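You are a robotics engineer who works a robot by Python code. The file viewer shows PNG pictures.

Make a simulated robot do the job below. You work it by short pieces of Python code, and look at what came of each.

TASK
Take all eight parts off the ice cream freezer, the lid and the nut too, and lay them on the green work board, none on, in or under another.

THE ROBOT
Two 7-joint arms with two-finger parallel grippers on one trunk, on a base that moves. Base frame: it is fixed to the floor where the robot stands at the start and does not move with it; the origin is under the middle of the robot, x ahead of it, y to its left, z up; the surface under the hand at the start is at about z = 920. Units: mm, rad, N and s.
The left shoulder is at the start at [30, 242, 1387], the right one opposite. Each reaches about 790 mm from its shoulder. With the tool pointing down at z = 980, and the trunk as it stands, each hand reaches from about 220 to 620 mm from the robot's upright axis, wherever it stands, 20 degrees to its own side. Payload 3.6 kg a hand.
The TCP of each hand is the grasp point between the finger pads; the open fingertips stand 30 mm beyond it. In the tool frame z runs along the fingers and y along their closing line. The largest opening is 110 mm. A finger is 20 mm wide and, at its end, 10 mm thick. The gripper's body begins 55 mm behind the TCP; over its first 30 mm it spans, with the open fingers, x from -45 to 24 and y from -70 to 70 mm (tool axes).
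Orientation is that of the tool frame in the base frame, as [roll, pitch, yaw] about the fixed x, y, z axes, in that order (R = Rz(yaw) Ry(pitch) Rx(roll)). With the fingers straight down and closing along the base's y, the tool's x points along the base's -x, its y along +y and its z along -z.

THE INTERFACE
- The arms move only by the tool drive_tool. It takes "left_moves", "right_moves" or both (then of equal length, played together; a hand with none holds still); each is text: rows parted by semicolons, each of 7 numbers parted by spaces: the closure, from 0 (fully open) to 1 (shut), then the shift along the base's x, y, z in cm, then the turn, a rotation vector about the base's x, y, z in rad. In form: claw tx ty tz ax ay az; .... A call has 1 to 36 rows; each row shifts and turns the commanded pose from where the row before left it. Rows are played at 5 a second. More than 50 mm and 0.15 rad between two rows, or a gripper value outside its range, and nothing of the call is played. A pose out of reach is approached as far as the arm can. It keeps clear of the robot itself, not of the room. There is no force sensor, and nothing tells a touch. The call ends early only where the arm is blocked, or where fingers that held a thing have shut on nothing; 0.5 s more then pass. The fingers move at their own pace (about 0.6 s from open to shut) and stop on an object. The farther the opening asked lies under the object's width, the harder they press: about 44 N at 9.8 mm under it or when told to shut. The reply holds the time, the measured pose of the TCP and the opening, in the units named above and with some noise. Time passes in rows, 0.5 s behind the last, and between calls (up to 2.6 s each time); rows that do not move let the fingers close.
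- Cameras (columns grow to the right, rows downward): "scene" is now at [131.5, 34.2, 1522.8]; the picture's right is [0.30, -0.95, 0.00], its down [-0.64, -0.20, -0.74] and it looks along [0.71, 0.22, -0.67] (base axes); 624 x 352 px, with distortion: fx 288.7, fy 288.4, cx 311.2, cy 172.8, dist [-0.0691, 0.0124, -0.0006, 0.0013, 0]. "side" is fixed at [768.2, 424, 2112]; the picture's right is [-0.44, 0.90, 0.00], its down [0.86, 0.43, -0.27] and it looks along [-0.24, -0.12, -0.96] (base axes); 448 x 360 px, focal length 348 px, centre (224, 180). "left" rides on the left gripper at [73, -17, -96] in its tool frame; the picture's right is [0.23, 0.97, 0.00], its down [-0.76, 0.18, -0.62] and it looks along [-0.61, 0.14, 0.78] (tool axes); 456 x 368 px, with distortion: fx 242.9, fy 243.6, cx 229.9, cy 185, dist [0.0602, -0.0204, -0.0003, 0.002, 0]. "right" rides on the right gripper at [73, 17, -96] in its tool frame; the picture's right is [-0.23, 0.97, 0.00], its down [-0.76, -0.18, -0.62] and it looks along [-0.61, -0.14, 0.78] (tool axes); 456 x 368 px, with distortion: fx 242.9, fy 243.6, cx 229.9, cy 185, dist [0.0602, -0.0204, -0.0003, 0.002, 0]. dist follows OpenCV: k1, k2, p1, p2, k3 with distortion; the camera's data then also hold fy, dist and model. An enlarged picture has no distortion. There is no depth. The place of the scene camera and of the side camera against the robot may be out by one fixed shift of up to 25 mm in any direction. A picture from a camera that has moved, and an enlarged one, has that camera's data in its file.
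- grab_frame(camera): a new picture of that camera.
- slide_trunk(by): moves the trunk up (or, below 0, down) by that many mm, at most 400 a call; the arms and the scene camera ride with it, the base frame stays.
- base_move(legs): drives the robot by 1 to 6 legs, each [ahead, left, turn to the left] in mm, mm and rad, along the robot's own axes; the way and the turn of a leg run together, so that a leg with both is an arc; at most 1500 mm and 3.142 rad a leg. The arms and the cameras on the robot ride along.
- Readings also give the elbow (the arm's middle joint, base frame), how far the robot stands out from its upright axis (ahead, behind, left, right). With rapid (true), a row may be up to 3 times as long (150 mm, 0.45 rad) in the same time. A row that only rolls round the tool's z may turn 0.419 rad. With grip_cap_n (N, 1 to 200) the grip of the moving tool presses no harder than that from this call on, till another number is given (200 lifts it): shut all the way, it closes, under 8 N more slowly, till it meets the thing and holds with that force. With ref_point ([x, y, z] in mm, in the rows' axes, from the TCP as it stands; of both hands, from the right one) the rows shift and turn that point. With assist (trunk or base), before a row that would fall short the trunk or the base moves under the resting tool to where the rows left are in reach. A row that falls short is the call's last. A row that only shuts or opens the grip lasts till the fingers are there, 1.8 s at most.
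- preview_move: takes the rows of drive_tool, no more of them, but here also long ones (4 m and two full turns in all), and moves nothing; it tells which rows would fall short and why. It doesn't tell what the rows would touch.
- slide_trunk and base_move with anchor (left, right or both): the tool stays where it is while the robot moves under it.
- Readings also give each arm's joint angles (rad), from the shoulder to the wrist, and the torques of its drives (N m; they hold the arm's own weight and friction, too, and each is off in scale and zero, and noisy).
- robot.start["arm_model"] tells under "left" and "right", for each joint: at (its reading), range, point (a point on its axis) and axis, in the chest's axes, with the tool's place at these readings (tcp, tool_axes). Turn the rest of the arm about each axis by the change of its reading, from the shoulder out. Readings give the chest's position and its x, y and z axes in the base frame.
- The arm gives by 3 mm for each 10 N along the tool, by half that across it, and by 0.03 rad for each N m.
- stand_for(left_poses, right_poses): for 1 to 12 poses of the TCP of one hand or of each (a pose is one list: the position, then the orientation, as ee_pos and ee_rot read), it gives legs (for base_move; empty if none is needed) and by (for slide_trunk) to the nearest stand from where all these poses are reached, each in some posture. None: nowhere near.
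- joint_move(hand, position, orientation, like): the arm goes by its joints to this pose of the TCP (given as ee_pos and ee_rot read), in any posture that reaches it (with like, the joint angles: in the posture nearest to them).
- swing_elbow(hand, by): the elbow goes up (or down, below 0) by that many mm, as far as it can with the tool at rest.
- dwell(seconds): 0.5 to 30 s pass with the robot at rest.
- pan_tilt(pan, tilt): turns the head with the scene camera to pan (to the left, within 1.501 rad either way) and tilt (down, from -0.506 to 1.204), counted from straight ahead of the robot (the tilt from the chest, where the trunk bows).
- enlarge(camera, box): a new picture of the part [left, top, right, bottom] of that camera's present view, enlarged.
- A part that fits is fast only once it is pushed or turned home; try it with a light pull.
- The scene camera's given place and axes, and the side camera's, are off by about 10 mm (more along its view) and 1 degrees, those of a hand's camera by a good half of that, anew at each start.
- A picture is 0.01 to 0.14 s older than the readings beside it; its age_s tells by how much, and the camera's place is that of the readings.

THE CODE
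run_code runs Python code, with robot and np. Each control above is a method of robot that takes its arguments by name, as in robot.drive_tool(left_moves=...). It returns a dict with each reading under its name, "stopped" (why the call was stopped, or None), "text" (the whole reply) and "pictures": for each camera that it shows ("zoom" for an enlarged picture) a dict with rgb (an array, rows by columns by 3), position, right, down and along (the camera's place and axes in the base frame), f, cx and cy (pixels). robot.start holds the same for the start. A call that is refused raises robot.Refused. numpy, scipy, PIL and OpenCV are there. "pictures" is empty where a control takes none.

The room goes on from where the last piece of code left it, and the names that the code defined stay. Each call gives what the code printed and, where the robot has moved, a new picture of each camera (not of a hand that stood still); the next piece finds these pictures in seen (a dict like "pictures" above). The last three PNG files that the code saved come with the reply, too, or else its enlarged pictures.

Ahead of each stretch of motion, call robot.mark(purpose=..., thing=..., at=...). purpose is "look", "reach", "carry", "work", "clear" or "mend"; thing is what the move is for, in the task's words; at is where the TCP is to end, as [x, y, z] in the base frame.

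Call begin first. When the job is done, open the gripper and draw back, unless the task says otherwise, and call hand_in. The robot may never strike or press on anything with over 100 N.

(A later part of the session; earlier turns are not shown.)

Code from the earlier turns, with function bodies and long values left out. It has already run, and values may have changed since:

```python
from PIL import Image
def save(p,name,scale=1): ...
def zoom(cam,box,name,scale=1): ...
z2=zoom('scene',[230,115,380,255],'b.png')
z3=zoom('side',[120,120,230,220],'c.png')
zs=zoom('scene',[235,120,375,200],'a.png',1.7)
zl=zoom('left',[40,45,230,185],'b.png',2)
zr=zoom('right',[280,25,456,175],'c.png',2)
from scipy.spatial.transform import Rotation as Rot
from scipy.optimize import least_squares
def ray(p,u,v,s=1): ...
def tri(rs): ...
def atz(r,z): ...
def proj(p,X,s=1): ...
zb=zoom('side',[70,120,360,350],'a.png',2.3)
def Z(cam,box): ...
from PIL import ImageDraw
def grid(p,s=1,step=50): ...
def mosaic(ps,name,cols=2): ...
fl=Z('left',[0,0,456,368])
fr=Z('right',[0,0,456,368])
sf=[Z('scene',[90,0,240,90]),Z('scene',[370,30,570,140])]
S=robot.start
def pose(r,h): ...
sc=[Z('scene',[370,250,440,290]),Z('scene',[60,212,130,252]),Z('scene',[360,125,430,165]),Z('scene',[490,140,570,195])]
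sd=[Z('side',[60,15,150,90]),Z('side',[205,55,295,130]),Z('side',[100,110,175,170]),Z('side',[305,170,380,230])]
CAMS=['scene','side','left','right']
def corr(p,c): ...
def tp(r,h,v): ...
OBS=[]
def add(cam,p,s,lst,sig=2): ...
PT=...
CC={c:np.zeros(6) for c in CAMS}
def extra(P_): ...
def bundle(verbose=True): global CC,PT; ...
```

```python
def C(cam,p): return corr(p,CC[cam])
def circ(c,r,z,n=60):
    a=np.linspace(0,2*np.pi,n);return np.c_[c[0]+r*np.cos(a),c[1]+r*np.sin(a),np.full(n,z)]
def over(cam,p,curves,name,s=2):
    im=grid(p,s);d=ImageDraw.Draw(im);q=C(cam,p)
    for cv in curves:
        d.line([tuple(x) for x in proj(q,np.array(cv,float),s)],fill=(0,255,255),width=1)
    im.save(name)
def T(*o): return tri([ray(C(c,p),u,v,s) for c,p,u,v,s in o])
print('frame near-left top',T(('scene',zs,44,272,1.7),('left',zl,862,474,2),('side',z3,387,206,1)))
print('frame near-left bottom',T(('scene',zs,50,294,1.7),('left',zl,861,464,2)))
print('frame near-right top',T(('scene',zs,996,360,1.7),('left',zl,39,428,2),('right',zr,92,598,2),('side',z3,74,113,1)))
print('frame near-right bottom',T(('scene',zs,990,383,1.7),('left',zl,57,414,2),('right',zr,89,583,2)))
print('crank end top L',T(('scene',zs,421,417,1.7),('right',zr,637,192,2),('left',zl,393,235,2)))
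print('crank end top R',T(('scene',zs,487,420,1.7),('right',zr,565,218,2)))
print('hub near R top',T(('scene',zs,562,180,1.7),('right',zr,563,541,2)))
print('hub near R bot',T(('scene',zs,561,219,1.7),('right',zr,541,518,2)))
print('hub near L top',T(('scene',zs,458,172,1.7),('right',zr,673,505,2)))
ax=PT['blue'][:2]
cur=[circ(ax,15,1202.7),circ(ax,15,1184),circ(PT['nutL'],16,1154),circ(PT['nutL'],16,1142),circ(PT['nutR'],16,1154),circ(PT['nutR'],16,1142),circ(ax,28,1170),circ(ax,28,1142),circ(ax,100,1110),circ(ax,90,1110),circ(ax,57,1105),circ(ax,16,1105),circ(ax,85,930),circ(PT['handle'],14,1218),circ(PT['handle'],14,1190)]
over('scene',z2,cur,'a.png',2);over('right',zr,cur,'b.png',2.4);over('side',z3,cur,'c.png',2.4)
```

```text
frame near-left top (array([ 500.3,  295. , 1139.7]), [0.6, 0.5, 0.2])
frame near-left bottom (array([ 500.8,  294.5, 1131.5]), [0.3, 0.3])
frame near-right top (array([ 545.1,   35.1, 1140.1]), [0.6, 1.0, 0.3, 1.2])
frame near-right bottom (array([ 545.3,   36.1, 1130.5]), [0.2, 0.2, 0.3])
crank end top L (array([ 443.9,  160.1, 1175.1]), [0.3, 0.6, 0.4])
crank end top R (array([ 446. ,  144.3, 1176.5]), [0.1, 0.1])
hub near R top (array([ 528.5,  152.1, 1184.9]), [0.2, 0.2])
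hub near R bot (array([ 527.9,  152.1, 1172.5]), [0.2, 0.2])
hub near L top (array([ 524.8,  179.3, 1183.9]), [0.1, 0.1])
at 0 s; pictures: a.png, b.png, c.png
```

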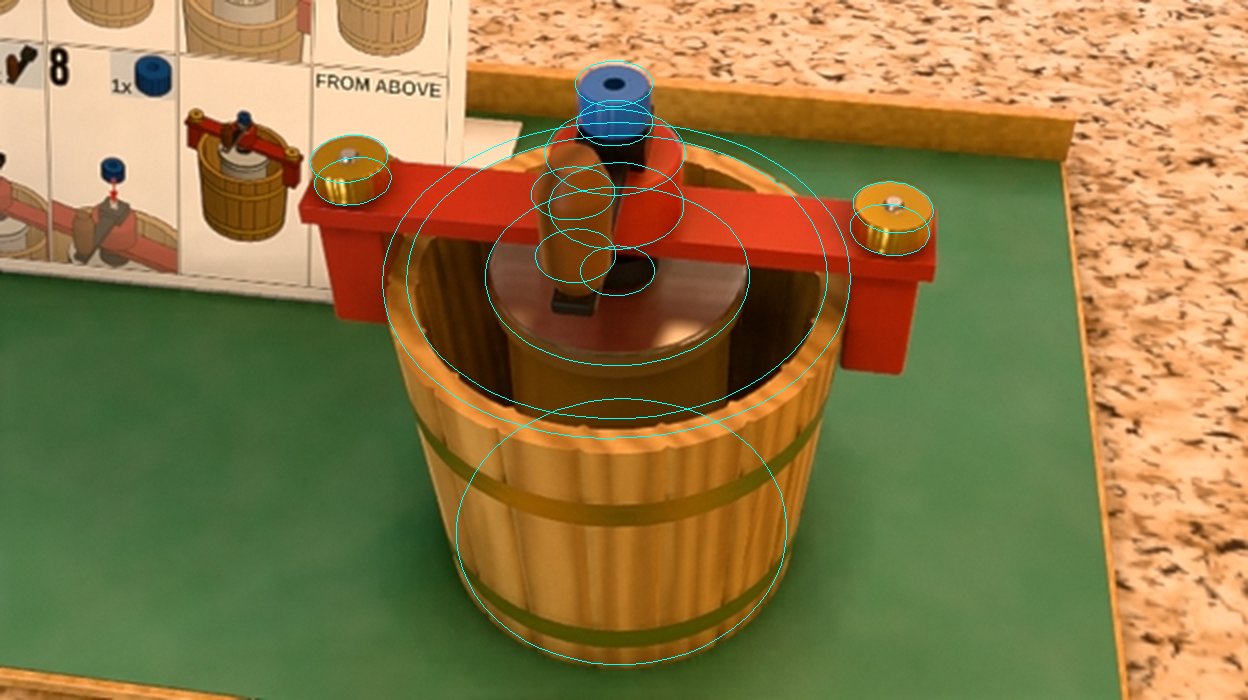

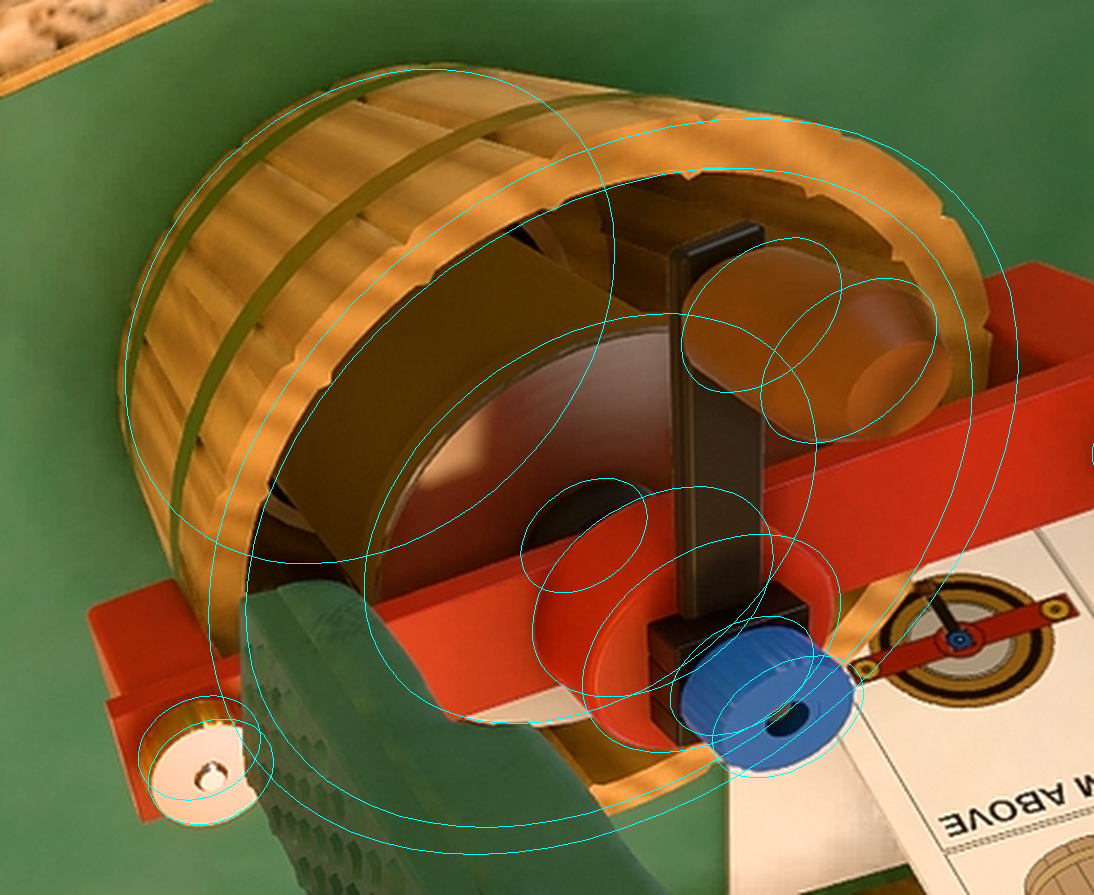

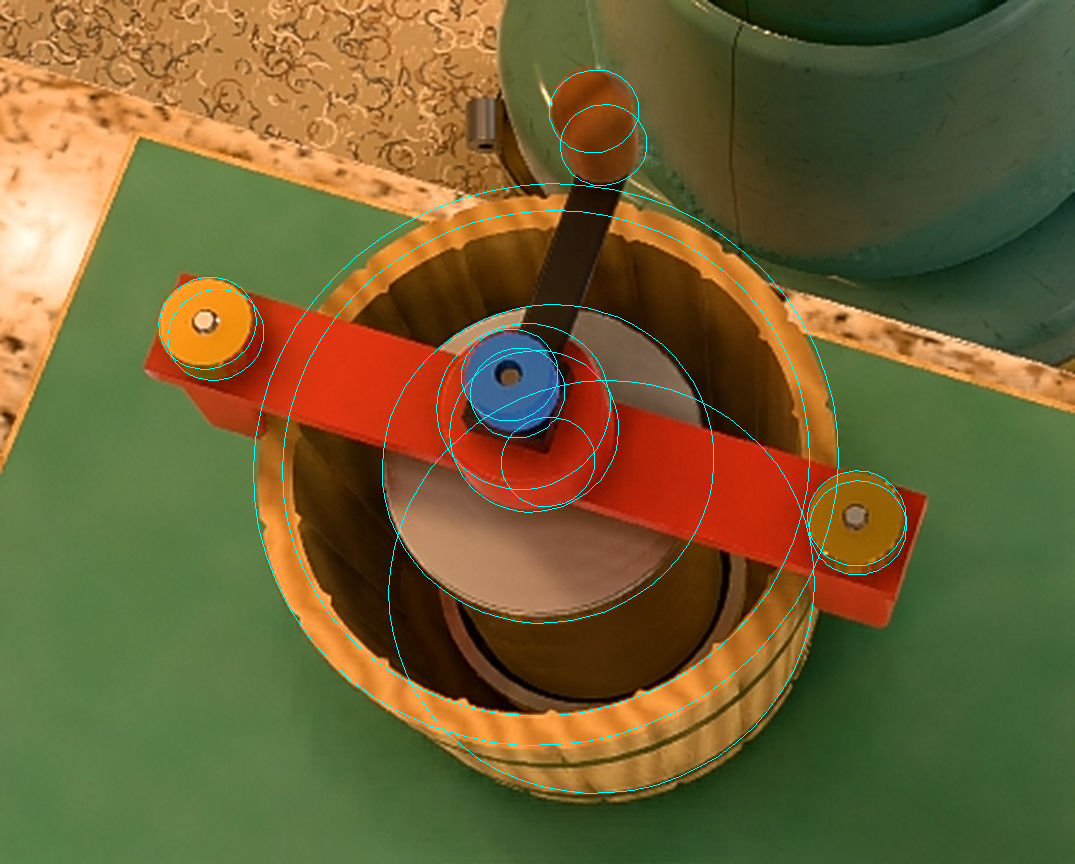

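```python
O=PT['nearR'][:2].copy();U=(PT['nearL']-PT['nearR'])[:2];U/=np.linalg.norm(U);V=np.array([U[1],-U[0]]);TH=np.arctan2(V[1],V[0])
def B(u,v,z): return np.r_[O+u*U+v*V,z]
def uv(X): d=np.array(X[:2])-O; return np.array([d@U,d@V,X[2]]).round(1)
print(TH,uv(PT['blue']),uv([0,0,0]))
pb=Z('side',[140,20,300,180])
over('side',pb,[circ([-2,-1],270,200),circ([-2,-1],150,600),[B(0,-20,915),B(600,-20,915)]],'a.png',2)
ps=Z('scene',[60,180,480,352])
over('scene',ps,[[B(-100,-20,915),B(800,-20,915)]],'b.png',2)
def down(yaw): return list((Rot.from_euler('z',yaw)*Rot.from_euler('xyz',[np.pi,0,np.pi])).as_euler('xyz'))
L=[list(PT['nutL'][:2])+[1173]+down(TH),list(ax)+[1110]+down(TH),list(ax)+[1370]+down(TH),list(B(720,80,960))+down(TH),list(B(560,200,960))+down(TH)]
Rr=[list(PT['nutR'][:2])+[1173]+down(TH),list(ax)+[1218]+down(TH),list(B(50,50,960))+down(TH),list(B(50,200,960))+down(TH)]
print(robot.stand_for(left_poses=[[float(a) for a in p] for p in L],right_poses=[[float(a) for a in p] for p in Rr]))
```

```text
0.16743662637478782 [ 245.7  124.2 1202.7] [ 169.8 -436.4    0. ]
{'stopped': None, 'text': 'legs: [[150.0, 0.0, 0.0]]\nby: -100.0', 'legs': [[150.0, 0.0, 0.0]], 'by': -100.0, 'pictures': {}}
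at 0 s; pictures: scene, side, a.png, b.png
```

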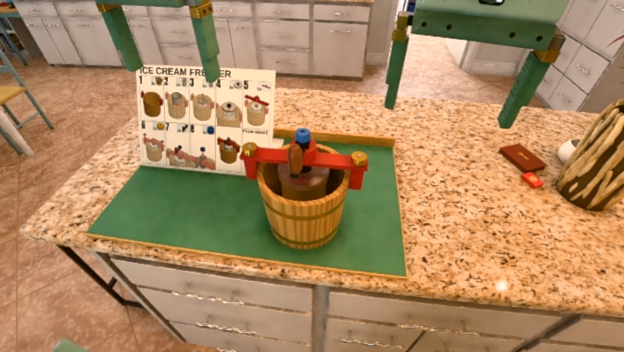

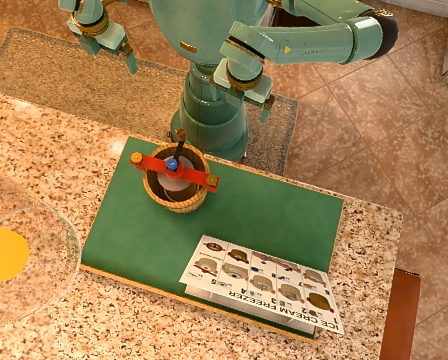

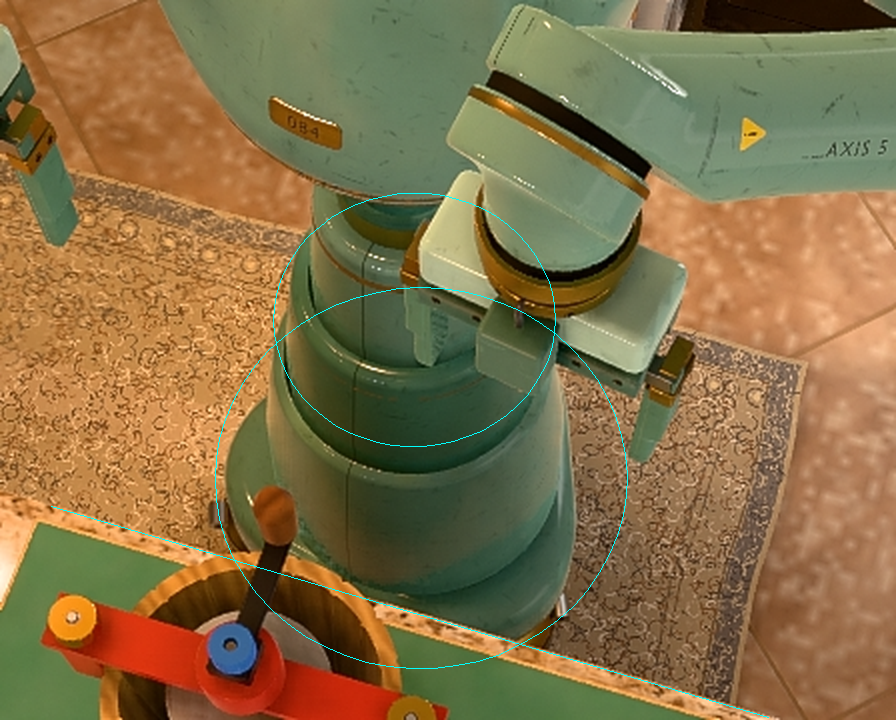

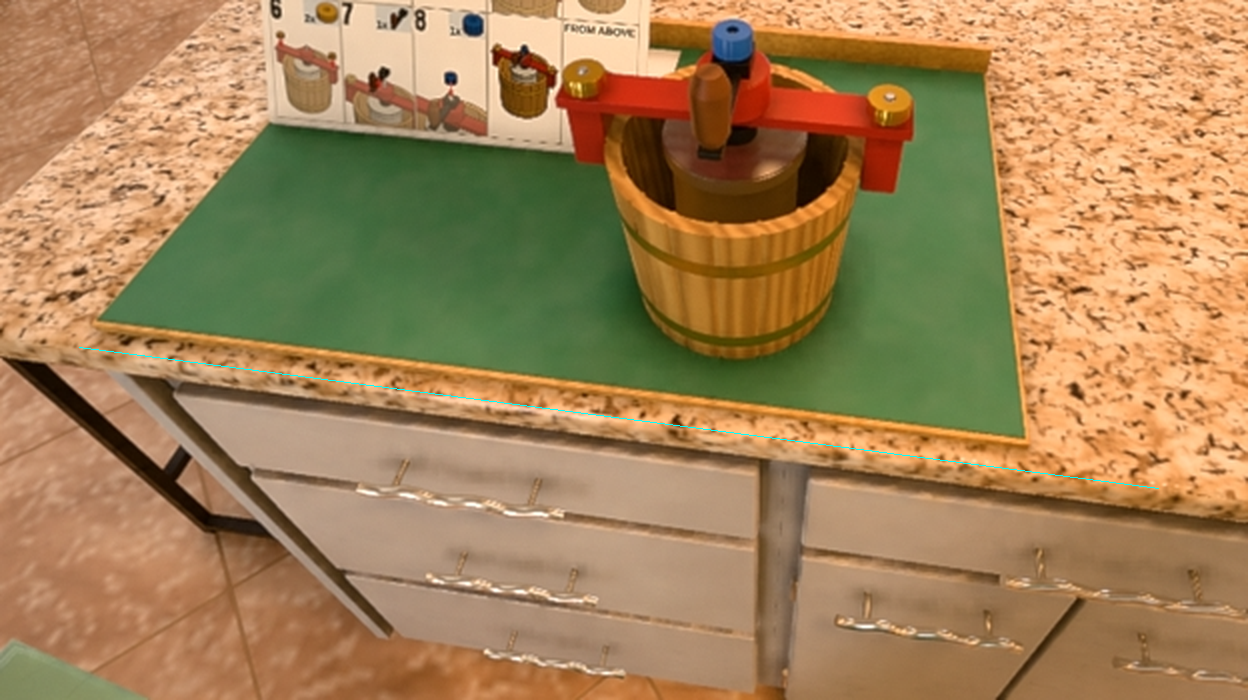

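```python
tg=B(295,-350,0);x0,y0,h0=S['robot x, y, heading'];dh=TH-h0
d=Rot.from_euler('z',-(h0+dh/2)).apply(tg-[x0,y0,0])
robot.mark(purpose='reach',thing='nut (blue) of the ice cream freezer',at=[float(ax[0]),float(ax[1]),1218.])
last=robot.base_move(legs=[[float(d[0]),float(d[1]),float(dh)]]);print(tg,last['text'])
```

```text
[ 64.34961927 137.90154739   0.        ] clock: 1.6
left_ee_pos: [393.0, 488.7, 1400.9]
left_ee_rot: [3.141, 0.001, -2.963]
left_finger_gap: 110.1
left_joint angles: [2.285, 0.972, -1.792, 1.824, 2.859, -2.281, 1.695]
left_joint torques: [10.83, -3.82, 5.43, -2.09, -0.12, 0.05, -0.05]
left_elbow: [165.4, 647.9, 1507.6]
right_ee_pos: [471.4, 164.9, 1388.4]
right_ee_rot: [3.138, 0.0, -2.965]
right_finger_gap: 109.9
right_joint angles: [2.136, 0.298, -1.665, 1.552, -1.731, 2.025, -2.566]
right_joint torques: [14.41, 2.67, 7.96, -2.05, 0.07, -0.14, 0.1]
right_elbow: [407.6, -110.6, 1541.3]
trunk travel left (down, up): [-500.0, 263.0]
robot x, y, heading: [62.6, 141.7, 0.175]
stands out: [465.0, 323.0, 551.0, 371.0]
chest position: [73.3, 136.8, 1386.2]
chest axes: [[0.984, 0.1761, -0.0267], [-0.1762, 0.9844, 0.0022], [0.0267, 0.0025, 0.9996]]
head pan, tilt: [0.305, 0.737]
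at 2 s; pictures: scene, right, left, side
```

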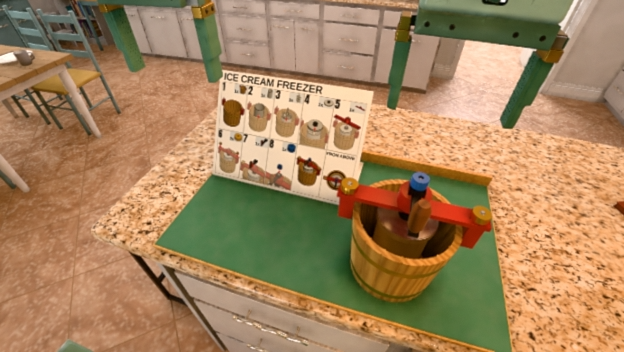

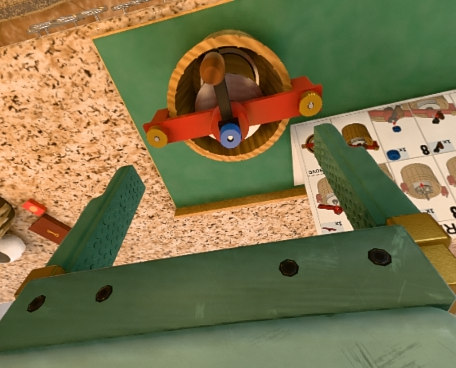

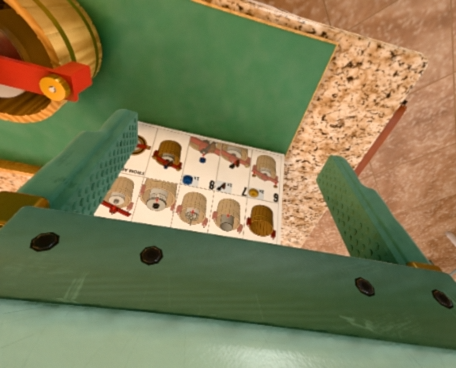

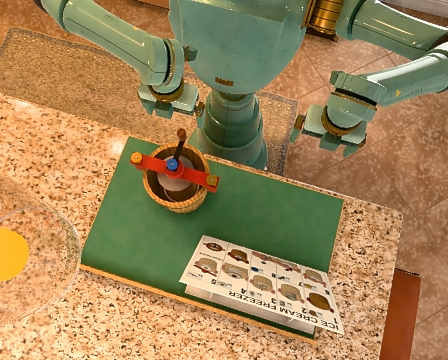

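```python
r2=Z('right',[135,20,335,175]);s2=Z('scene',[330,160,500,260]);l2=Z('left',[0,20,130,130]);l2b=Z('left',[260,20,380,170]);r2b=Z('right',[60,10,150,80]);s2b=Z('scene',[130,225,200,265])
save(r2,'a.png',2.4);save(s2,'b.png',1.8)
dz=Z('scene',[268,84,308,140]);dz2=Z('scene',[285,84,310,108])
mosaic([l2,l2b,r2b,s2b,dz,dz2],'c.png')
for n in('nutL','nutR','blue','handle'): print(n,proj(C('right',r2),PT[n],2.4).round(0),proj(C('scene',s2),PT[n],1.8).round(0))
print(proj(C('left',l2),PT['nutL']),proj(C('left',l2b),PT['nearL']),proj(C('right',r2b),PT['nearR']),proj(C('scene',s2b),PT['nearL']))
```

```text
c.png 624 373
nutL [[953. 488.]] [[139. 142.]]
nutR [[108. 664.]] [[972. 327.]]
blue [[513. 664.]] [[578. 110.]]
handle [[408. 316.]] [[596. 275.]]
[[164.11910187 230.45658257]] [[263.86094063  61.3310369 ]] [[158.01670176 154.97146925]] [[216.00101007 169.83324226]]
at 2 s; pictures: a.png, b.png, c.png
```

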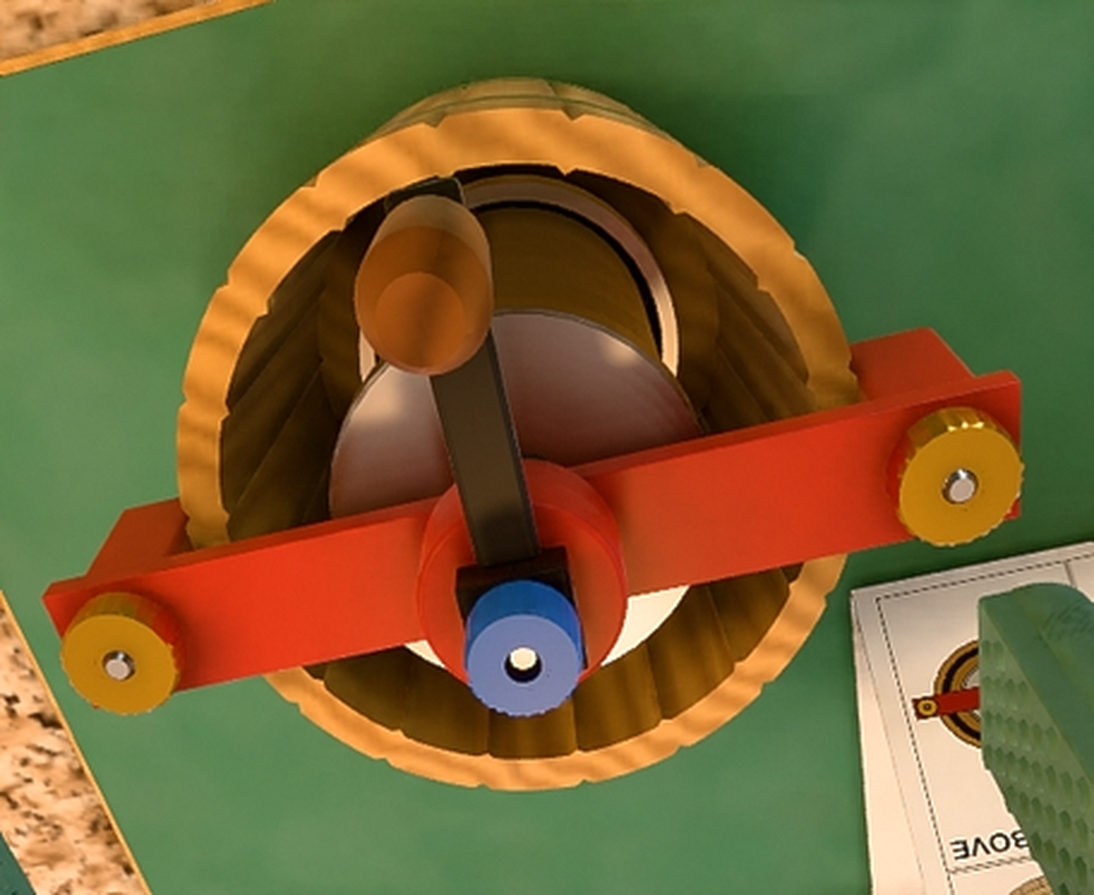

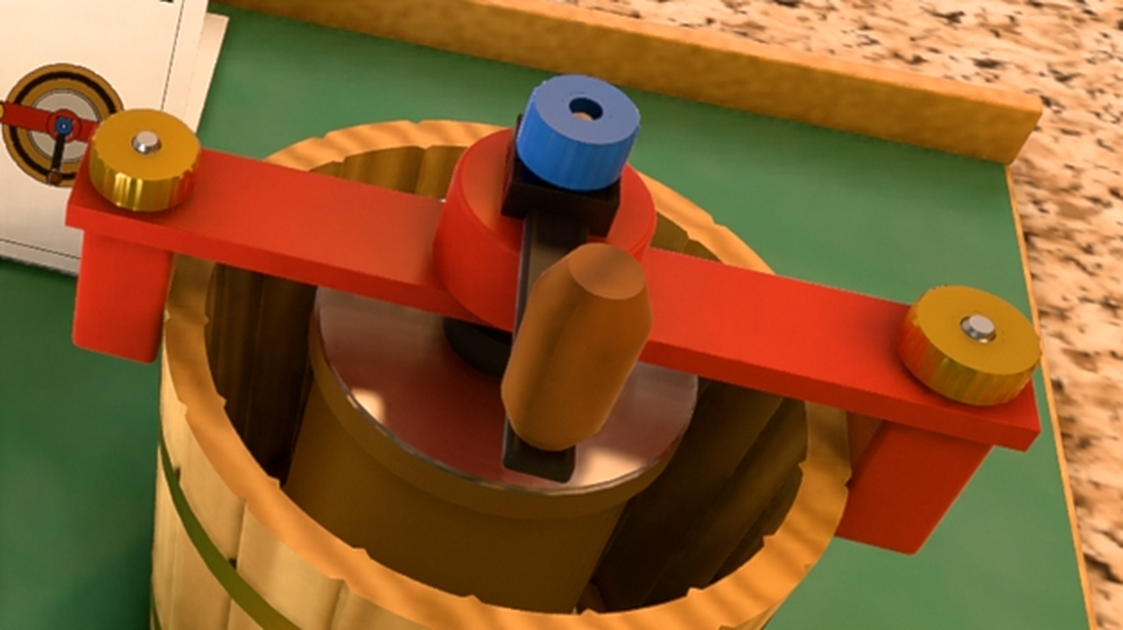

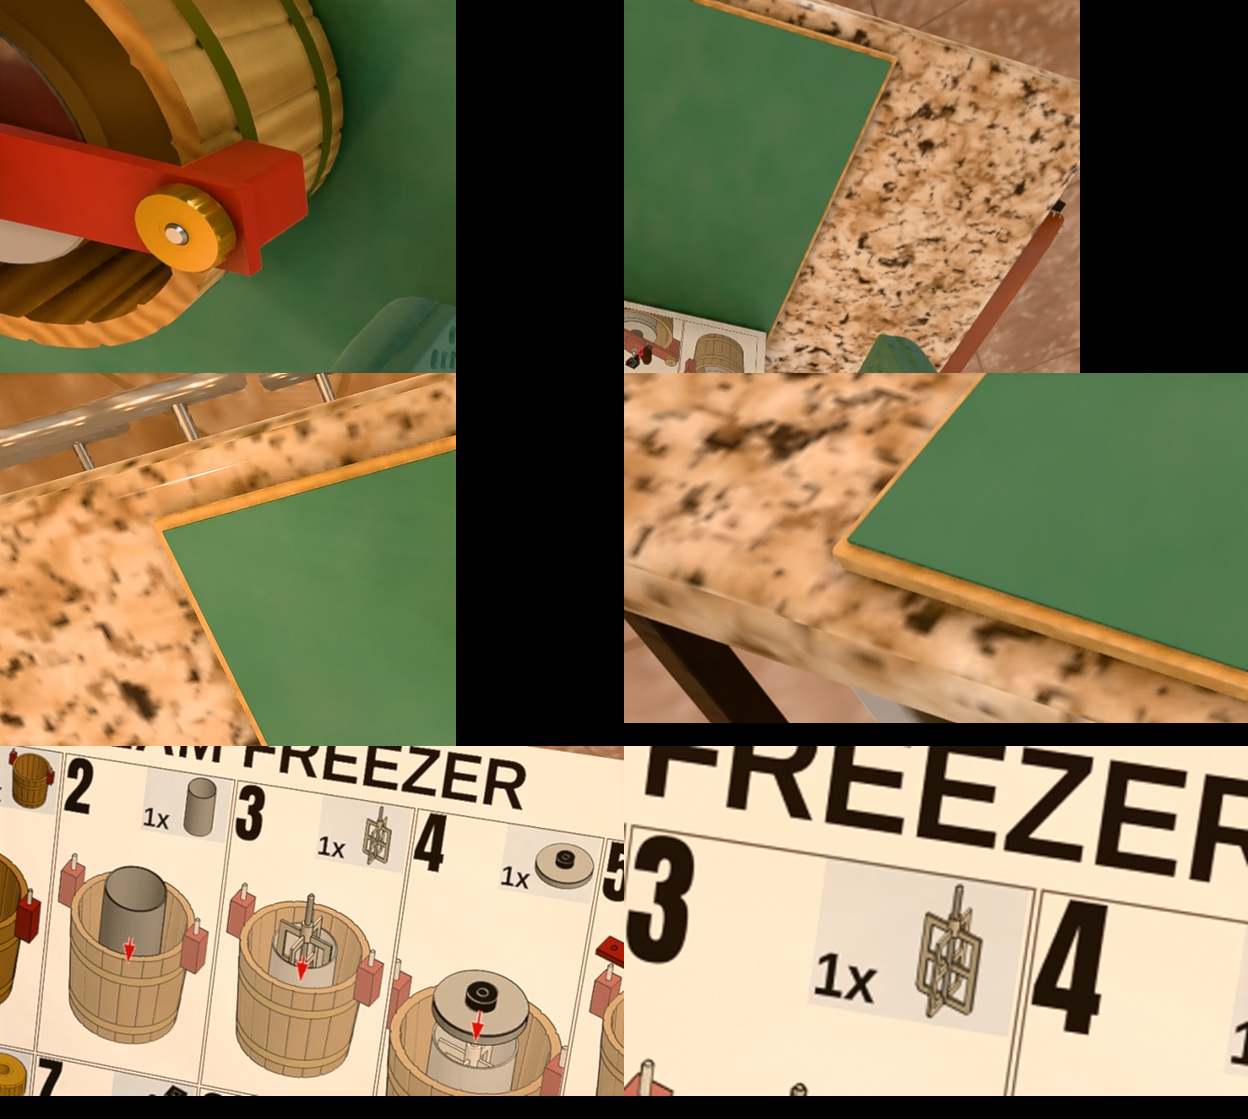

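```python
N0=len(OBS)
add('right',r2,2.4,[('nutL',961,487),('nutR',117,665),('blue',522,664),('handle',418,315)])
add('scene',s2,1.8,[('nutL',146,139),('nutR',980,324),('blue',585,108),('handle',605,271)])
add('left',l2,1,[('nutL',175,234)],1.5);add('left',l2b,1,[('nearL',891-624,63)],1.5);add('right',r2b,1,[('nearR',162,531-373)]);add('scene',s2b,1,[('nearL',848-624,541-373)],3)
EP=[N0];OFF=np.zeros(4)
def bundle(verbose=True):
    global PT,CC,OFF
    names=list(PT)
    def un(x): return {c:x[6*i:6*i+6] for i,c in enumerate(CAMS)},{n:x[28+3*i:31+3*i] for i,n in enumerate(names)},x[24:28]
    def f(x):
        C_,P_,of=un(x);r=[];Rz=Rot.from_euler('z',of[3]).as_matrix()
        for k,(cam,p,u,v,s,n,sig) in enumerate(OBS):
            if isinstance(n,str):
                X=P_[n]
                if k<N0 or cam=='side': X=Rz@X+of[:3]
            else: X=n
            r+=list((proj(corr(p,C_[cam]),X,s)[0]-[u,v])/sig)
        for c in CAMS:
            k=(15,.0175) if c in('scene','side') else (6,.01)
            r+=list(C_[c][:3]/k[0])+list(C_[c][3:]/k[1])
        return np.array(r+extra(P_)+list(of/[2,2,.7,.003]))
    x0=np.r_[np.concatenate([CC[c] for c in CAMS]),OFF,np.concatenate([np.array(PT[n],float) for n in names])]
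    o=least_squares(f,x0,x_scale='jac',loss='soft_l1',f_scale=2)
    CC,PT,OFF=un(o.x);sg=np.sqrt(np.diag(np.linalg.inv(o.jac.T@o.jac)))
    print('off',OFF.round(4))
    for c in CAMS: print(c,CC[c][:3].round(1),CC[c][3:].round(4))
    for i,n in enumerate(names): print(n,PT[n].round(1),sg[28+3*i:31+3*i].round(1))
    r=o.fun[:2*len(OBS)].reshape(-1,2);print('rms',np.sqrt((r**2).mean()))
    for ob,e in zip(OBS,r):
        if np.abs(e).max()>1.8: print('  ',ob[0],ob[5],e.round(1))
bundle()
ax=PT['blue'][:2]
AM=S['arm_model']
def fk(h,q,r=None):
    m=AM[h];R=np.eye(3);t=np.zeros(3);pts=[]
    for i in range(7):
        a=np.array(m['axis'][i]);a/=np.linalg.norm(a);p=np.array(m['point'][i]);pts.append(R@p+t)
        Ri=Rot.from_rotvec(a*(q[i]-m['at'][i])).as_matrix()
        t=R@(p-Ri@p)+t;R=R@Ri
    r=r or last;A=np.array(r['chest axes']).T;c=np.array(r['chest position'])
    return A@(R@m['tcp']+t)+c,A@R@np.array(m['tool_axes']).T,[A@p+c for p in pts]
print(fk('right',last['right_joint angles'])[0],last['right_ee_pos'])
def fmt(rows): return '; '.join(' '.join('%.4f'%v for v in [r[0],r[1]/10,r[2]/10,r[3]/10,r[4],r[5],r[6]]) for r in rows)
t,R=pose(last,'right');d=np.r_[ax,1260]-t
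for a in(-3,-4,-5,-5.4):
    print(a,robot.preview_move(right_moves=fmt([[.5,*(d/18),0,0,a/18]]*18))['text'])
```

```text
off [-0.5848 -0.5531  0.1151 -0.0009]
scene [  6.5  19.  -17.2] [-0.0141  0.0064  0.0012]
side [  5.5 -26.9  20.4] [-0.0088  0.0083 -0.006 ]
left [-1.2  1.1  2.2] [ 0.0018 -0.0031 -0.0072]
right [ 3.9 -3.6 -7.9] [ 0.0002  0.0053 -0.0002]
nutL [ 521.6  280.7 1157.2] [1.2 0.7 1.2]
nutR [ 558.7   58.3 1157.5] [1.4 0.9 1.2]
blue [ 540.1  169.4 1203.6] [1.2 0.7 1.1]
handle [ 455.1  155.  1233.3] [0.9 0.6 0.9]
nearR [458.6 -92.1 931.2] [2.5 1.7 2.8]
nearL [328.8 684.7 931.2] [2.4 2.7 2.8]
farR [914.7 -16.3 931.2] [6.4 2.4 2.8]
match [ 897.3 -451.1  926.5] [19.7 12.8 15.7]
cardR [652.  307.7 935. ] [3.2 1.9 5.1]
rms 0.9684900266638901
   scene nutR [2.4 0.4]
   scene handle [2.4 0.4]
   left nearL [2.3 0.5]
   right [ 399.79239521  -96.36602327 1357.90764948] [ 1.5 -1.9]
   right [ 419.79220985  -96.39787608 1357.82764969] [2.2 0.1]
   scene [ 399.96784777   13.63381748 1357.97284085] [ 2.2 -0.2]
   scene [ 399.79239521  -96.36602327 1357.90764948] [ 2.1 -0.8]
   scene nutL [-3.   0.2]
   scene blue [-2.  -0.4]
   left nutL [-3.7 -0.3]
[ 472.60082384  165.24443385 1387.76525091] [471.4, 164.9, 1388.4]
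-3 every row is in reach
-4 every row is in reach
-5 every row is in reach
-5.4 every row is in reach
at 2 s; pictures: scene, side
```

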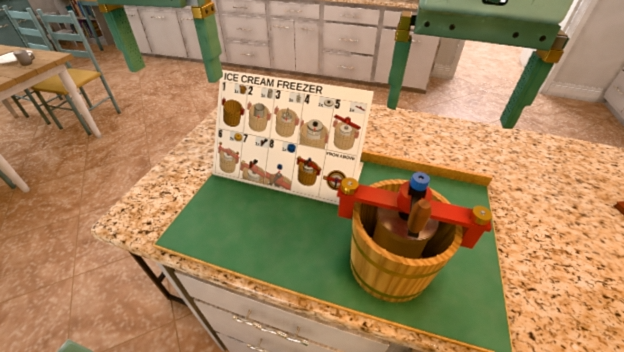

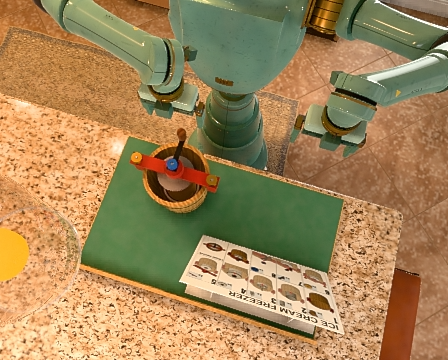

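```python
R0=Rot.from_euler('xyz',[np.pi,0,np.pi])
CMD={h:list(pose(last,h)) for h in('left','right')};CL={'left':0.,'right':0.}
def cl(g): return float(np.clip(1-g/110,0,1))
def dense(pts,rad):
    pts=[np.array(p,float) for p in pts];out=[pts[0]]
    if np.isscalar(rad): rad=[rad]*len(pts)
    for i in range(1,len(pts)-1):
        a,b,c=pts[i-1],pts[i],pts[i+1];la,lc=np.linalg.norm(a-b),np.linalg.norm(c-b)
        ra=min(rad[i-1],la*(.5 if i>1 else .95));rc=min(rad[i-1],lc*(.5 if i<len(pts)-2 else .95))
        p,q=b+(a-b)/la*ra,b+(c-b)/lc*rc
        out+=[(1-t)**2*p+2*t*(1-t)*b+t*t*q for t in np.linspace(0,1,25)]
    out.append(pts[-1]);out=np.array(out)
    s=np.r_[0,np.cumsum(np.linalg.norm(np.diff(out,axis=0),axis=1)+1e-9)];ss=np.linspace(0,s[-1],600)
    return np.c_[[np.interp(ss,s,out[:,k]) for k in range(3)]].T,ss
def plan(h,pts,rot=(0,0,0),gap=None,rad=40,v=40,w=.14,acc=14,r0=0,r1=0,level=True,g0=0,slow0=(0,10),slow1=(0,10)):
    """rows along rounded path; rot spread between r0 mm after start and r1 mm before end"""
    p,R=CMD[h];X,s=dense([p]+list(pts),rad);L=s[-1];rot=np.array(rot,float)
    fr=np.clip((s-r0)/max(L-r0-r1,1e-6),0,1)
    Re=Rot.from_rotvec(rot)*R;fix=np.zeros(3)
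    if level: fix=np.cross(Re.apply([0,0,1]),[0,0,-1])
    ds=s[1]-s[0];dth=np.gradient(fr,s)*np.linalg.norm(rot)
    vm=np.minimum(v,w/np.maximum(dth,1e-9));vm[s<slow0[0]]=np.minimum(vm[s<slow0[0]],slow0[1]);m=s>L-slow1[0];vm[m]=np.minimum(vm[m],slow1[1]);vm[0]=vm[-1]=min(1.,vm.min())
    for i in range(1,len(s)): vm[i]=min(vm[i],np.sqrt(vm[i-1]**2+2*acc*ds))
    for i in range(len(s)-2,-1,-1): vm[i]=min(vm[i],np.sqrt(vm[i+1]**2+2*acc*ds))
    t=np.r_[0,np.cumsum(2*ds/(vm[1:]+vm[:-1]))];n=int(np.ceil(t[-1]));sk=np.interp(np.linspace(0,t[-1],n+1),t,s)
    P_=np.c_[[np.interp(sk,s,X[:,k]) for k in range(3)]].T;f=np.interp(sk,s,fr)
    Rs=[Rot.from_rotvec(fix*a)*Rot.from_rotvec(rot*a)*R for a in f]
    c0=CL[h];c1=c0 if gap is None else cl(gap)
    return [[c1 if sk[k+1]>=g0 else c0,*(P_[k+1]-P_[k]),*(Rs[k+1]*Rs[k].inv()).as_rotvec()] for k in range(n)]
def book(h,rows):
    for r in rows:
        CMD[h]=[CMD[h][0]+np.array(r[1:4]),Rot.from_rotvec(np.round(r[4:7],4))*CMD[h][1]];CL[h]=r[0]
    return rows
def yaw(R): return (R*R0.inv()).as_euler('xyz')
def rep(h):
    t,R=pose(last,h)
    print(h,'pos',t,'cmd',CMD[h][0].round(1),'rpy',yaw(R).round(3),'cmd',yaw(CMD[h][1]).round(3),'gap',last[h+'_finger_gap'],'\n  q',last[h+'_joint angles'],'tq',last[h+'_joint torques'],'elbow',last[h+'_elbow'],'chest',last['chest position'])
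def run(left=None,right=None,**kw):
    global last
    a={h+'_moves':fmt(r) for h,r in(('left',left),('right',right)) if r}
    last=robot.drive_tool(**a,**kw)
    print('rows',len(left or right),'stopped',last['stopped'],[l for l in last['text'].split('\n') if l.split(':')[0] not in last])
    for h,r in(('left',left),('right',right)):
        if r: book(h,r);rep(h)
def seq(h,*fs):
    keep=(list(CMD[h]),CL[h]);rows=[]
    for f in fs: rows+=book(h,f())
    CMD[h],CL[h]=keep;return rows
def prev(h,rows): 
    t=robot.preview_move(**{h+'_moves':fmt(rows)})['text'];print(len(rows),t);return t.startswith('every row')
def mark(p,t,at): robot.mark(purpose=p,thing=t,at=[float(a) for a in at])
def grip(g): return [[cl(g),0,0,0,0,0,0]]
rows=plan('right',[np.r_[ax,1310],np.r_[ax,1243]],rot=(0,0,-5.2),gap=52,w=.33,rad=60)
if prev('right',rows+[[.5,0,0,-24,0,0,0]]+[[1,0,0,0,0,0,.8]]*7):
    mark('reach','nut (blue)',[*ax,1219]);run(right=rows,rapid=True)
```

```text
25 every row is in reach
rows 17 stopped None []
right pos [ 542.5  170.8 1243.7] cmd [ 540.1  169.4 1243. ] rpy [0.002 0.002 1.264] cmd [ 0.    -0.     1.259] gap 51.7 
  q [1.527, 0.269, -1.319, 1.445, -2.477, 2.251, 2.403] tq [18.02, 1.98, 8.28, 0.64, 0.09, 0.06, 0.07] elbow [445.9, -94.4, 1373.5] chest [73.9, 140.3, 1388.0]
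at 6 s; pictures: scene, right, left, side
```

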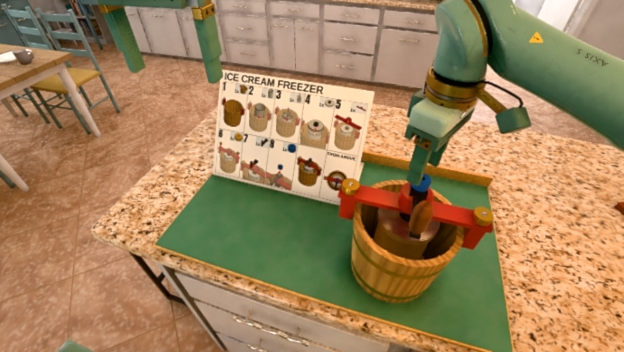

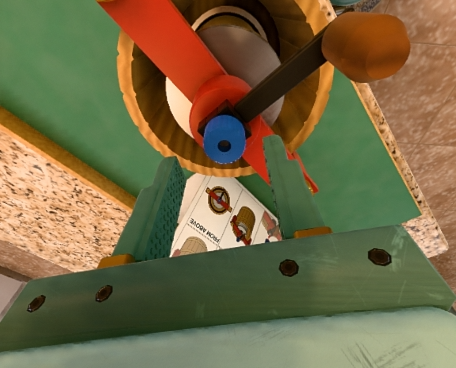

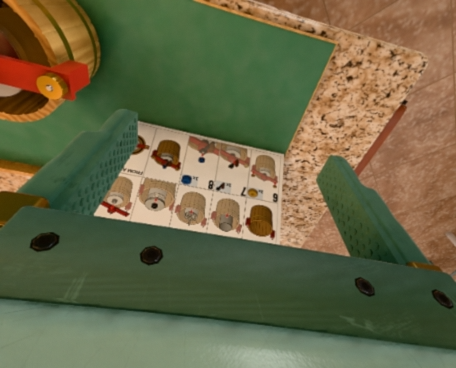

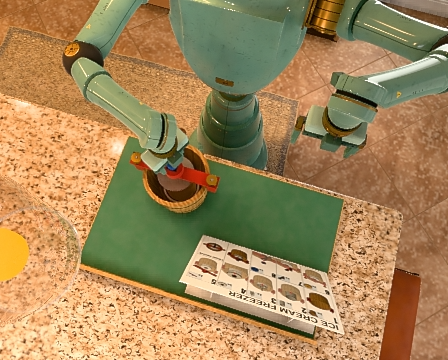

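```python
r3=Z('right',[140,70,310,210]);s3=Z('scene',[385,150,465,215])
def fing(h,g=None):
    g=(g or last[h+'_finger_gap'])/2
    return [tp(last,h,[[10,s*g,0],[10,s*g,30],[-10,s*g,30],[-10,s*g,0]]) for s in(-1,1)]
cur=fing('right')+[circ(ax,14,1203.6),circ(ax,4,1203.6),circ(ax,14,1185.6)]
over('right',r3,cur,'a.png',2);over('scene',s3,cur,'b.png',2)
for i in range(3):
    g=robot.grab_frame(camera='right');print({k:v for k,v in g.items() if k not in('pictures',)},g['pictures']['right']['position'])
print(tp(last,'right',[73,17,-96]),r3['position'])
```

```text
{'stopped': None, 'text': 'taken', 'taken': ''} [ 504.6  108.  1336.8]
{'stopped': None, 'text': 'taken', 'taken': ''} [ 504.6  108.  1336.8]
{'stopped': None, 'text': 'taken', 'taken': ''} [ 504.6  108.  1336.8]
[ 504.42497614  106.49531462 1339.87276119] [ 504.6  108.  1336.8]
at 6 s; pictures: a.png, b.png
```

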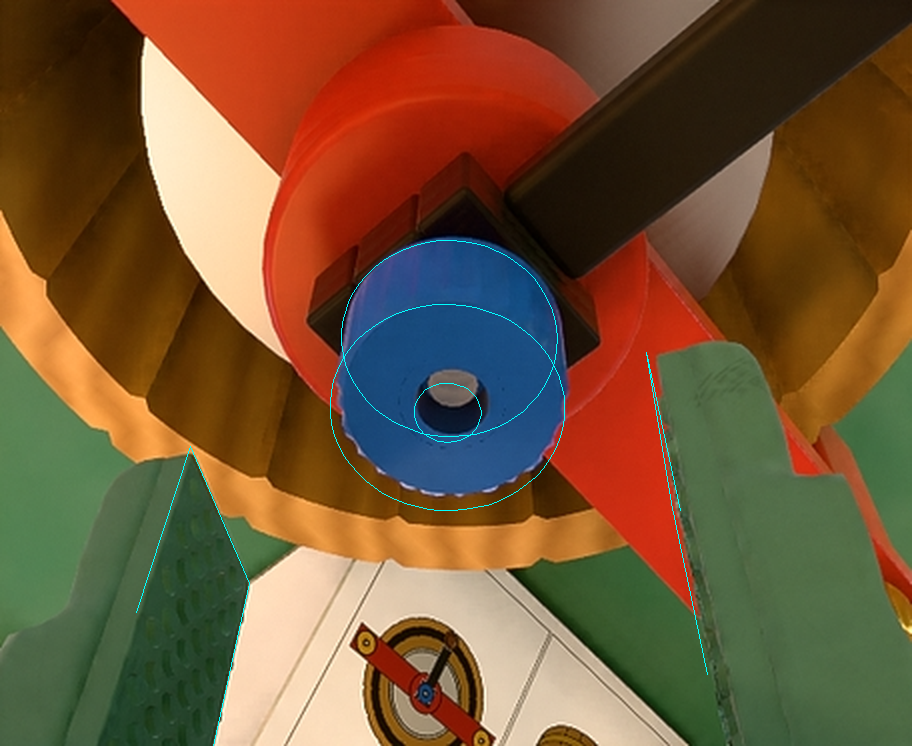

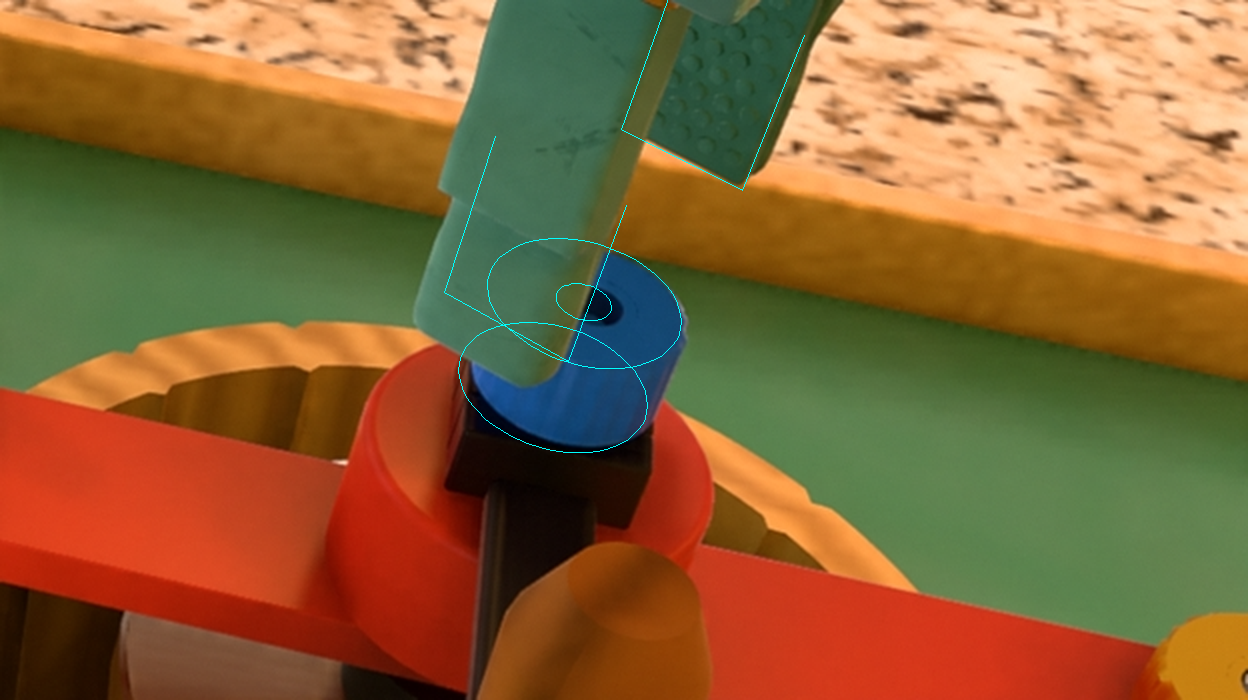

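```python
N1=len(OBS)
add('right',r3,2,[('blue',452,401)],3);add('scene',s3,2,[('blue',595,305),('handle',629,591)],3)
add('right',r3,2,[(tp(last,'right',[10,-25.9,30]),192,453),(tp(last,'right',[-10,-25.9,30]),248,582),(tp(last,'right',[10,25.9,30]),656,352)],4)
add('scene',s3,2,[(tp(last,'right',[10,-25.9,30]),744,188)],4)
def bundle(verbose=True):
    global PT,CC,OFF
    names=list(PT)
    def un(x): return {c:x[6*i:6*i+6] for i,c in enumerate(CAMS)},{n:x[28+3*i:31+3*i] for i,n in enumerate(names)},x[24:28]
    def f(x):
        C_,P_,of=un(x);r=[];Rz=Rot.from_euler('z',of[3]).as_matrix()
        for k,(cam,p,u,v,s,n,sig) in enumerate(OBS):
            if isinstance(n,str):
                X=P_[n]
                if N0<=k<N1: X=Rz@X+of[:3]
            else: X=n
            r+=list((proj(corr(p,C_[cam]),X,s)[0]-[u,v])/sig)
        for c in CAMS:
            k=(15,.0175) if c in('scene','side') else (6,.01)
            r+=list(C_[c][:3]/k[0])+list(C_[c][3:]/k[1])
        return np.array(r+extra(P_)+list(of/[4,4,2,.008]))
    x0=np.r_[np.concatenate([CC[c] for c in CAMS]),OFF,np.concatenate([np.array(PT[n],float) for n in names])]
    o=least_squares(f,x0,x_scale='jac',loss='soft_l1',f_scale=2)
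    CC,PT,OFF=un(o.x);sg=np.sqrt(np.diag(np.linalg.inv(o.jac.T@o.jac)))
    print('off',OFF.round(4))
    for c in CAMS: print(c,CC[c][:3].round(1),CC[c][3:].round(4))
    for i,n in enumerate(names): print(n,PT[n].round(1),sg[28+3*i:31+3*i].round(1))
    r=o.fun[:2*len(OBS)].reshape(-1,2);print('rms',np.sqrt((r**2).mean()))
    for ob,e in zip(OBS,r):
        if np.abs(e).max()>1.8: print('  ',ob[0],ob[5],e.round(1))
bundle();ax=PT['blue'][:2].copy()
```

```text
off [ 0.8128  0.227  -0.5145  0.0015]
scene [  6.8  19.2 -17.4] [-0.0143  0.0056  0.0023]
side [  3.8 -25.6  20.8] [-0.007   0.0102 -0.0051]
left [-1.2  1.3  2.2] [ 0.0031 -0.0033 -0.0063]
right [ 3.5 -3.3 -7.7] [0.0025 0.0061 0.0004]
nutL [ 520.8  279.6 1157.4] [0.7 0.6 0.9]
nutR [ 557.5   57.2 1157.6] [0.8 0.5 0.9]
blue [ 539.1  168.1 1203.9] [0.5 0.4 0.7]
handle [ 454.3  154.1 1233.4] [0.5 0.3 0.6]
nearR [456.7 -92.4 932.2] [1.3 1.1 2.2]
nearL [328.5 684.  932.1] [1.4 2.2 2.2]
farR [911.5 -17.3 932.2] [3.6 1.6 2.3]
match [ 892.9 -450.3  927.6] [18.7 12.1 15.2]
cardR [650.7 306.4 935.4] [2.3 1.7 4.9]
rms 0.9579784543979531
   scene nutR [2.4 0.4]
   scene handle [2.2 0.1]
   left nearL [2.6 0.6]
   right [ 419.79220985  -96.39787608 1357.82764969] [2.5 0.3]
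   scene [ 399.96784777   13.63381748 1357.97284085] [ 2.1 -0.5]
   scene [ 399.79239521  -96.36602327 1357.90764948] [ 2.  -1.3]
   scene nutL [-3.   0.3]
   left nutL [-3.5 -0.3]
at 6 s; pictures: none, as the robot has not moved
```

```python
for h in('left','right'): CMD[h][0]=pose(last,h)[0]
CMD['left'][1]=pose(last,'left')[1]
def turn(a,dz,n,c=1): return [[c,0,0,dz/n,0,0,a/n]]*n
rows=seq('right',lambda:plan('right',[np.r_[ax,1219]],v=12),lambda:grip(0))
run(right=rows)
mark('work','nut (blue)',[*ax,1221])
run(right=turn(.9,0,3))
r4=Z('right',[140,70,310,210]);save(r4,'a.png',1.5)
```

```text
rows 4 stopped None []
right pos [ 539.6  170.3 1220.5] cmd [ 539.1  168.1 1219. ] rpy [-0.003 -0.002  1.261] cmd [ 0.    -0.     1.259] gap 26.6 
  q [1.473, 0.284, -1.319, 1.484, -2.499, 2.213, 2.442] tq [16.36, 0.23, 7.74, 1.28, 0.68, 0.42, 0.09] elbow [450.8, -101.3, 1355.3] chest [73.7, 139.6, 1386.9]
rows 3 stopped None []
right pos [ 537.8  169.8 1219.1] cmd [ 539.1  168.1 1219. ] rpy [-2.000e-03 -3.000e-03  2.164e+00] cmd [ 0.    -0.     2.159] gap 26.6 
  q [1.553, 0.298, -1.436, 1.485, -2.332, 2.08, 1.628] tq [16.44, 0.28, 7.9, 1.08, 0.65, 0.02, 0.03] elbow [448.3, -104.1, 1378.8] chest [72.0, 138.9, 1387.5]
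at 9 s; pictures: scene, right, side, a.png
```

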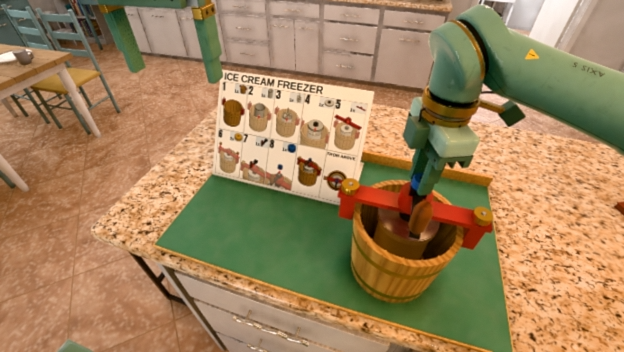

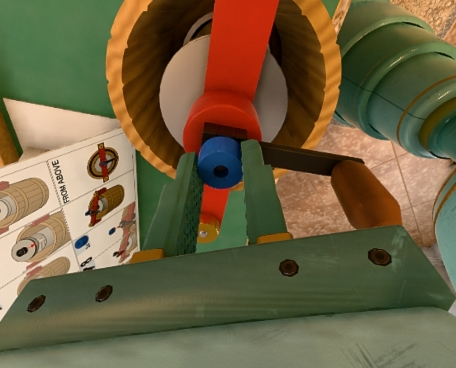

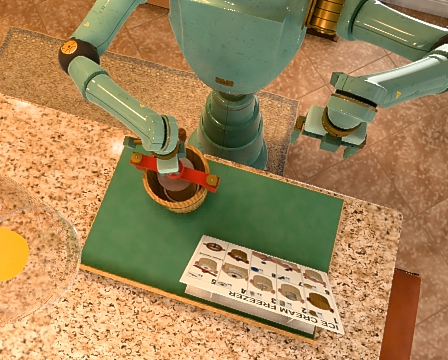

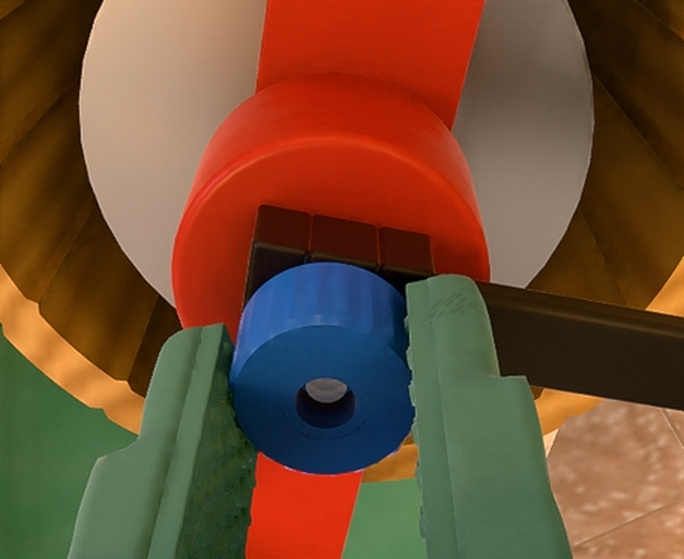

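```python
run(right=turn(1.6,3,4))
r5=Z('right',[140,70,310,210]);s5=Z('scene',[385,150,465,215]);save(r5,'a.png',1.5);save(s5,'b.png',1.5)
```

```text
rows 4 stopped None []
right pos [ 536.5  166.6 1219.1] cmd [ 539.1  168.1 1222. ] rpy [ 2.000e-03 -3.000e-03 -2.524e+00] cmd [ 0.    -0.    -2.524] gap 26.6 
  q [1.689, 0.305, -1.623, 1.485, -2.086, 1.888, 0.129] tq [20.13, -0.48, 11.17, -0.38, 0.28, -1.12, 0.05] elbow [445.5, -107.4, 1412.3] chest [74.1, 139.4, 1387.5]
at 10 s; pictures: scene, right, side, a.png, b.png
```

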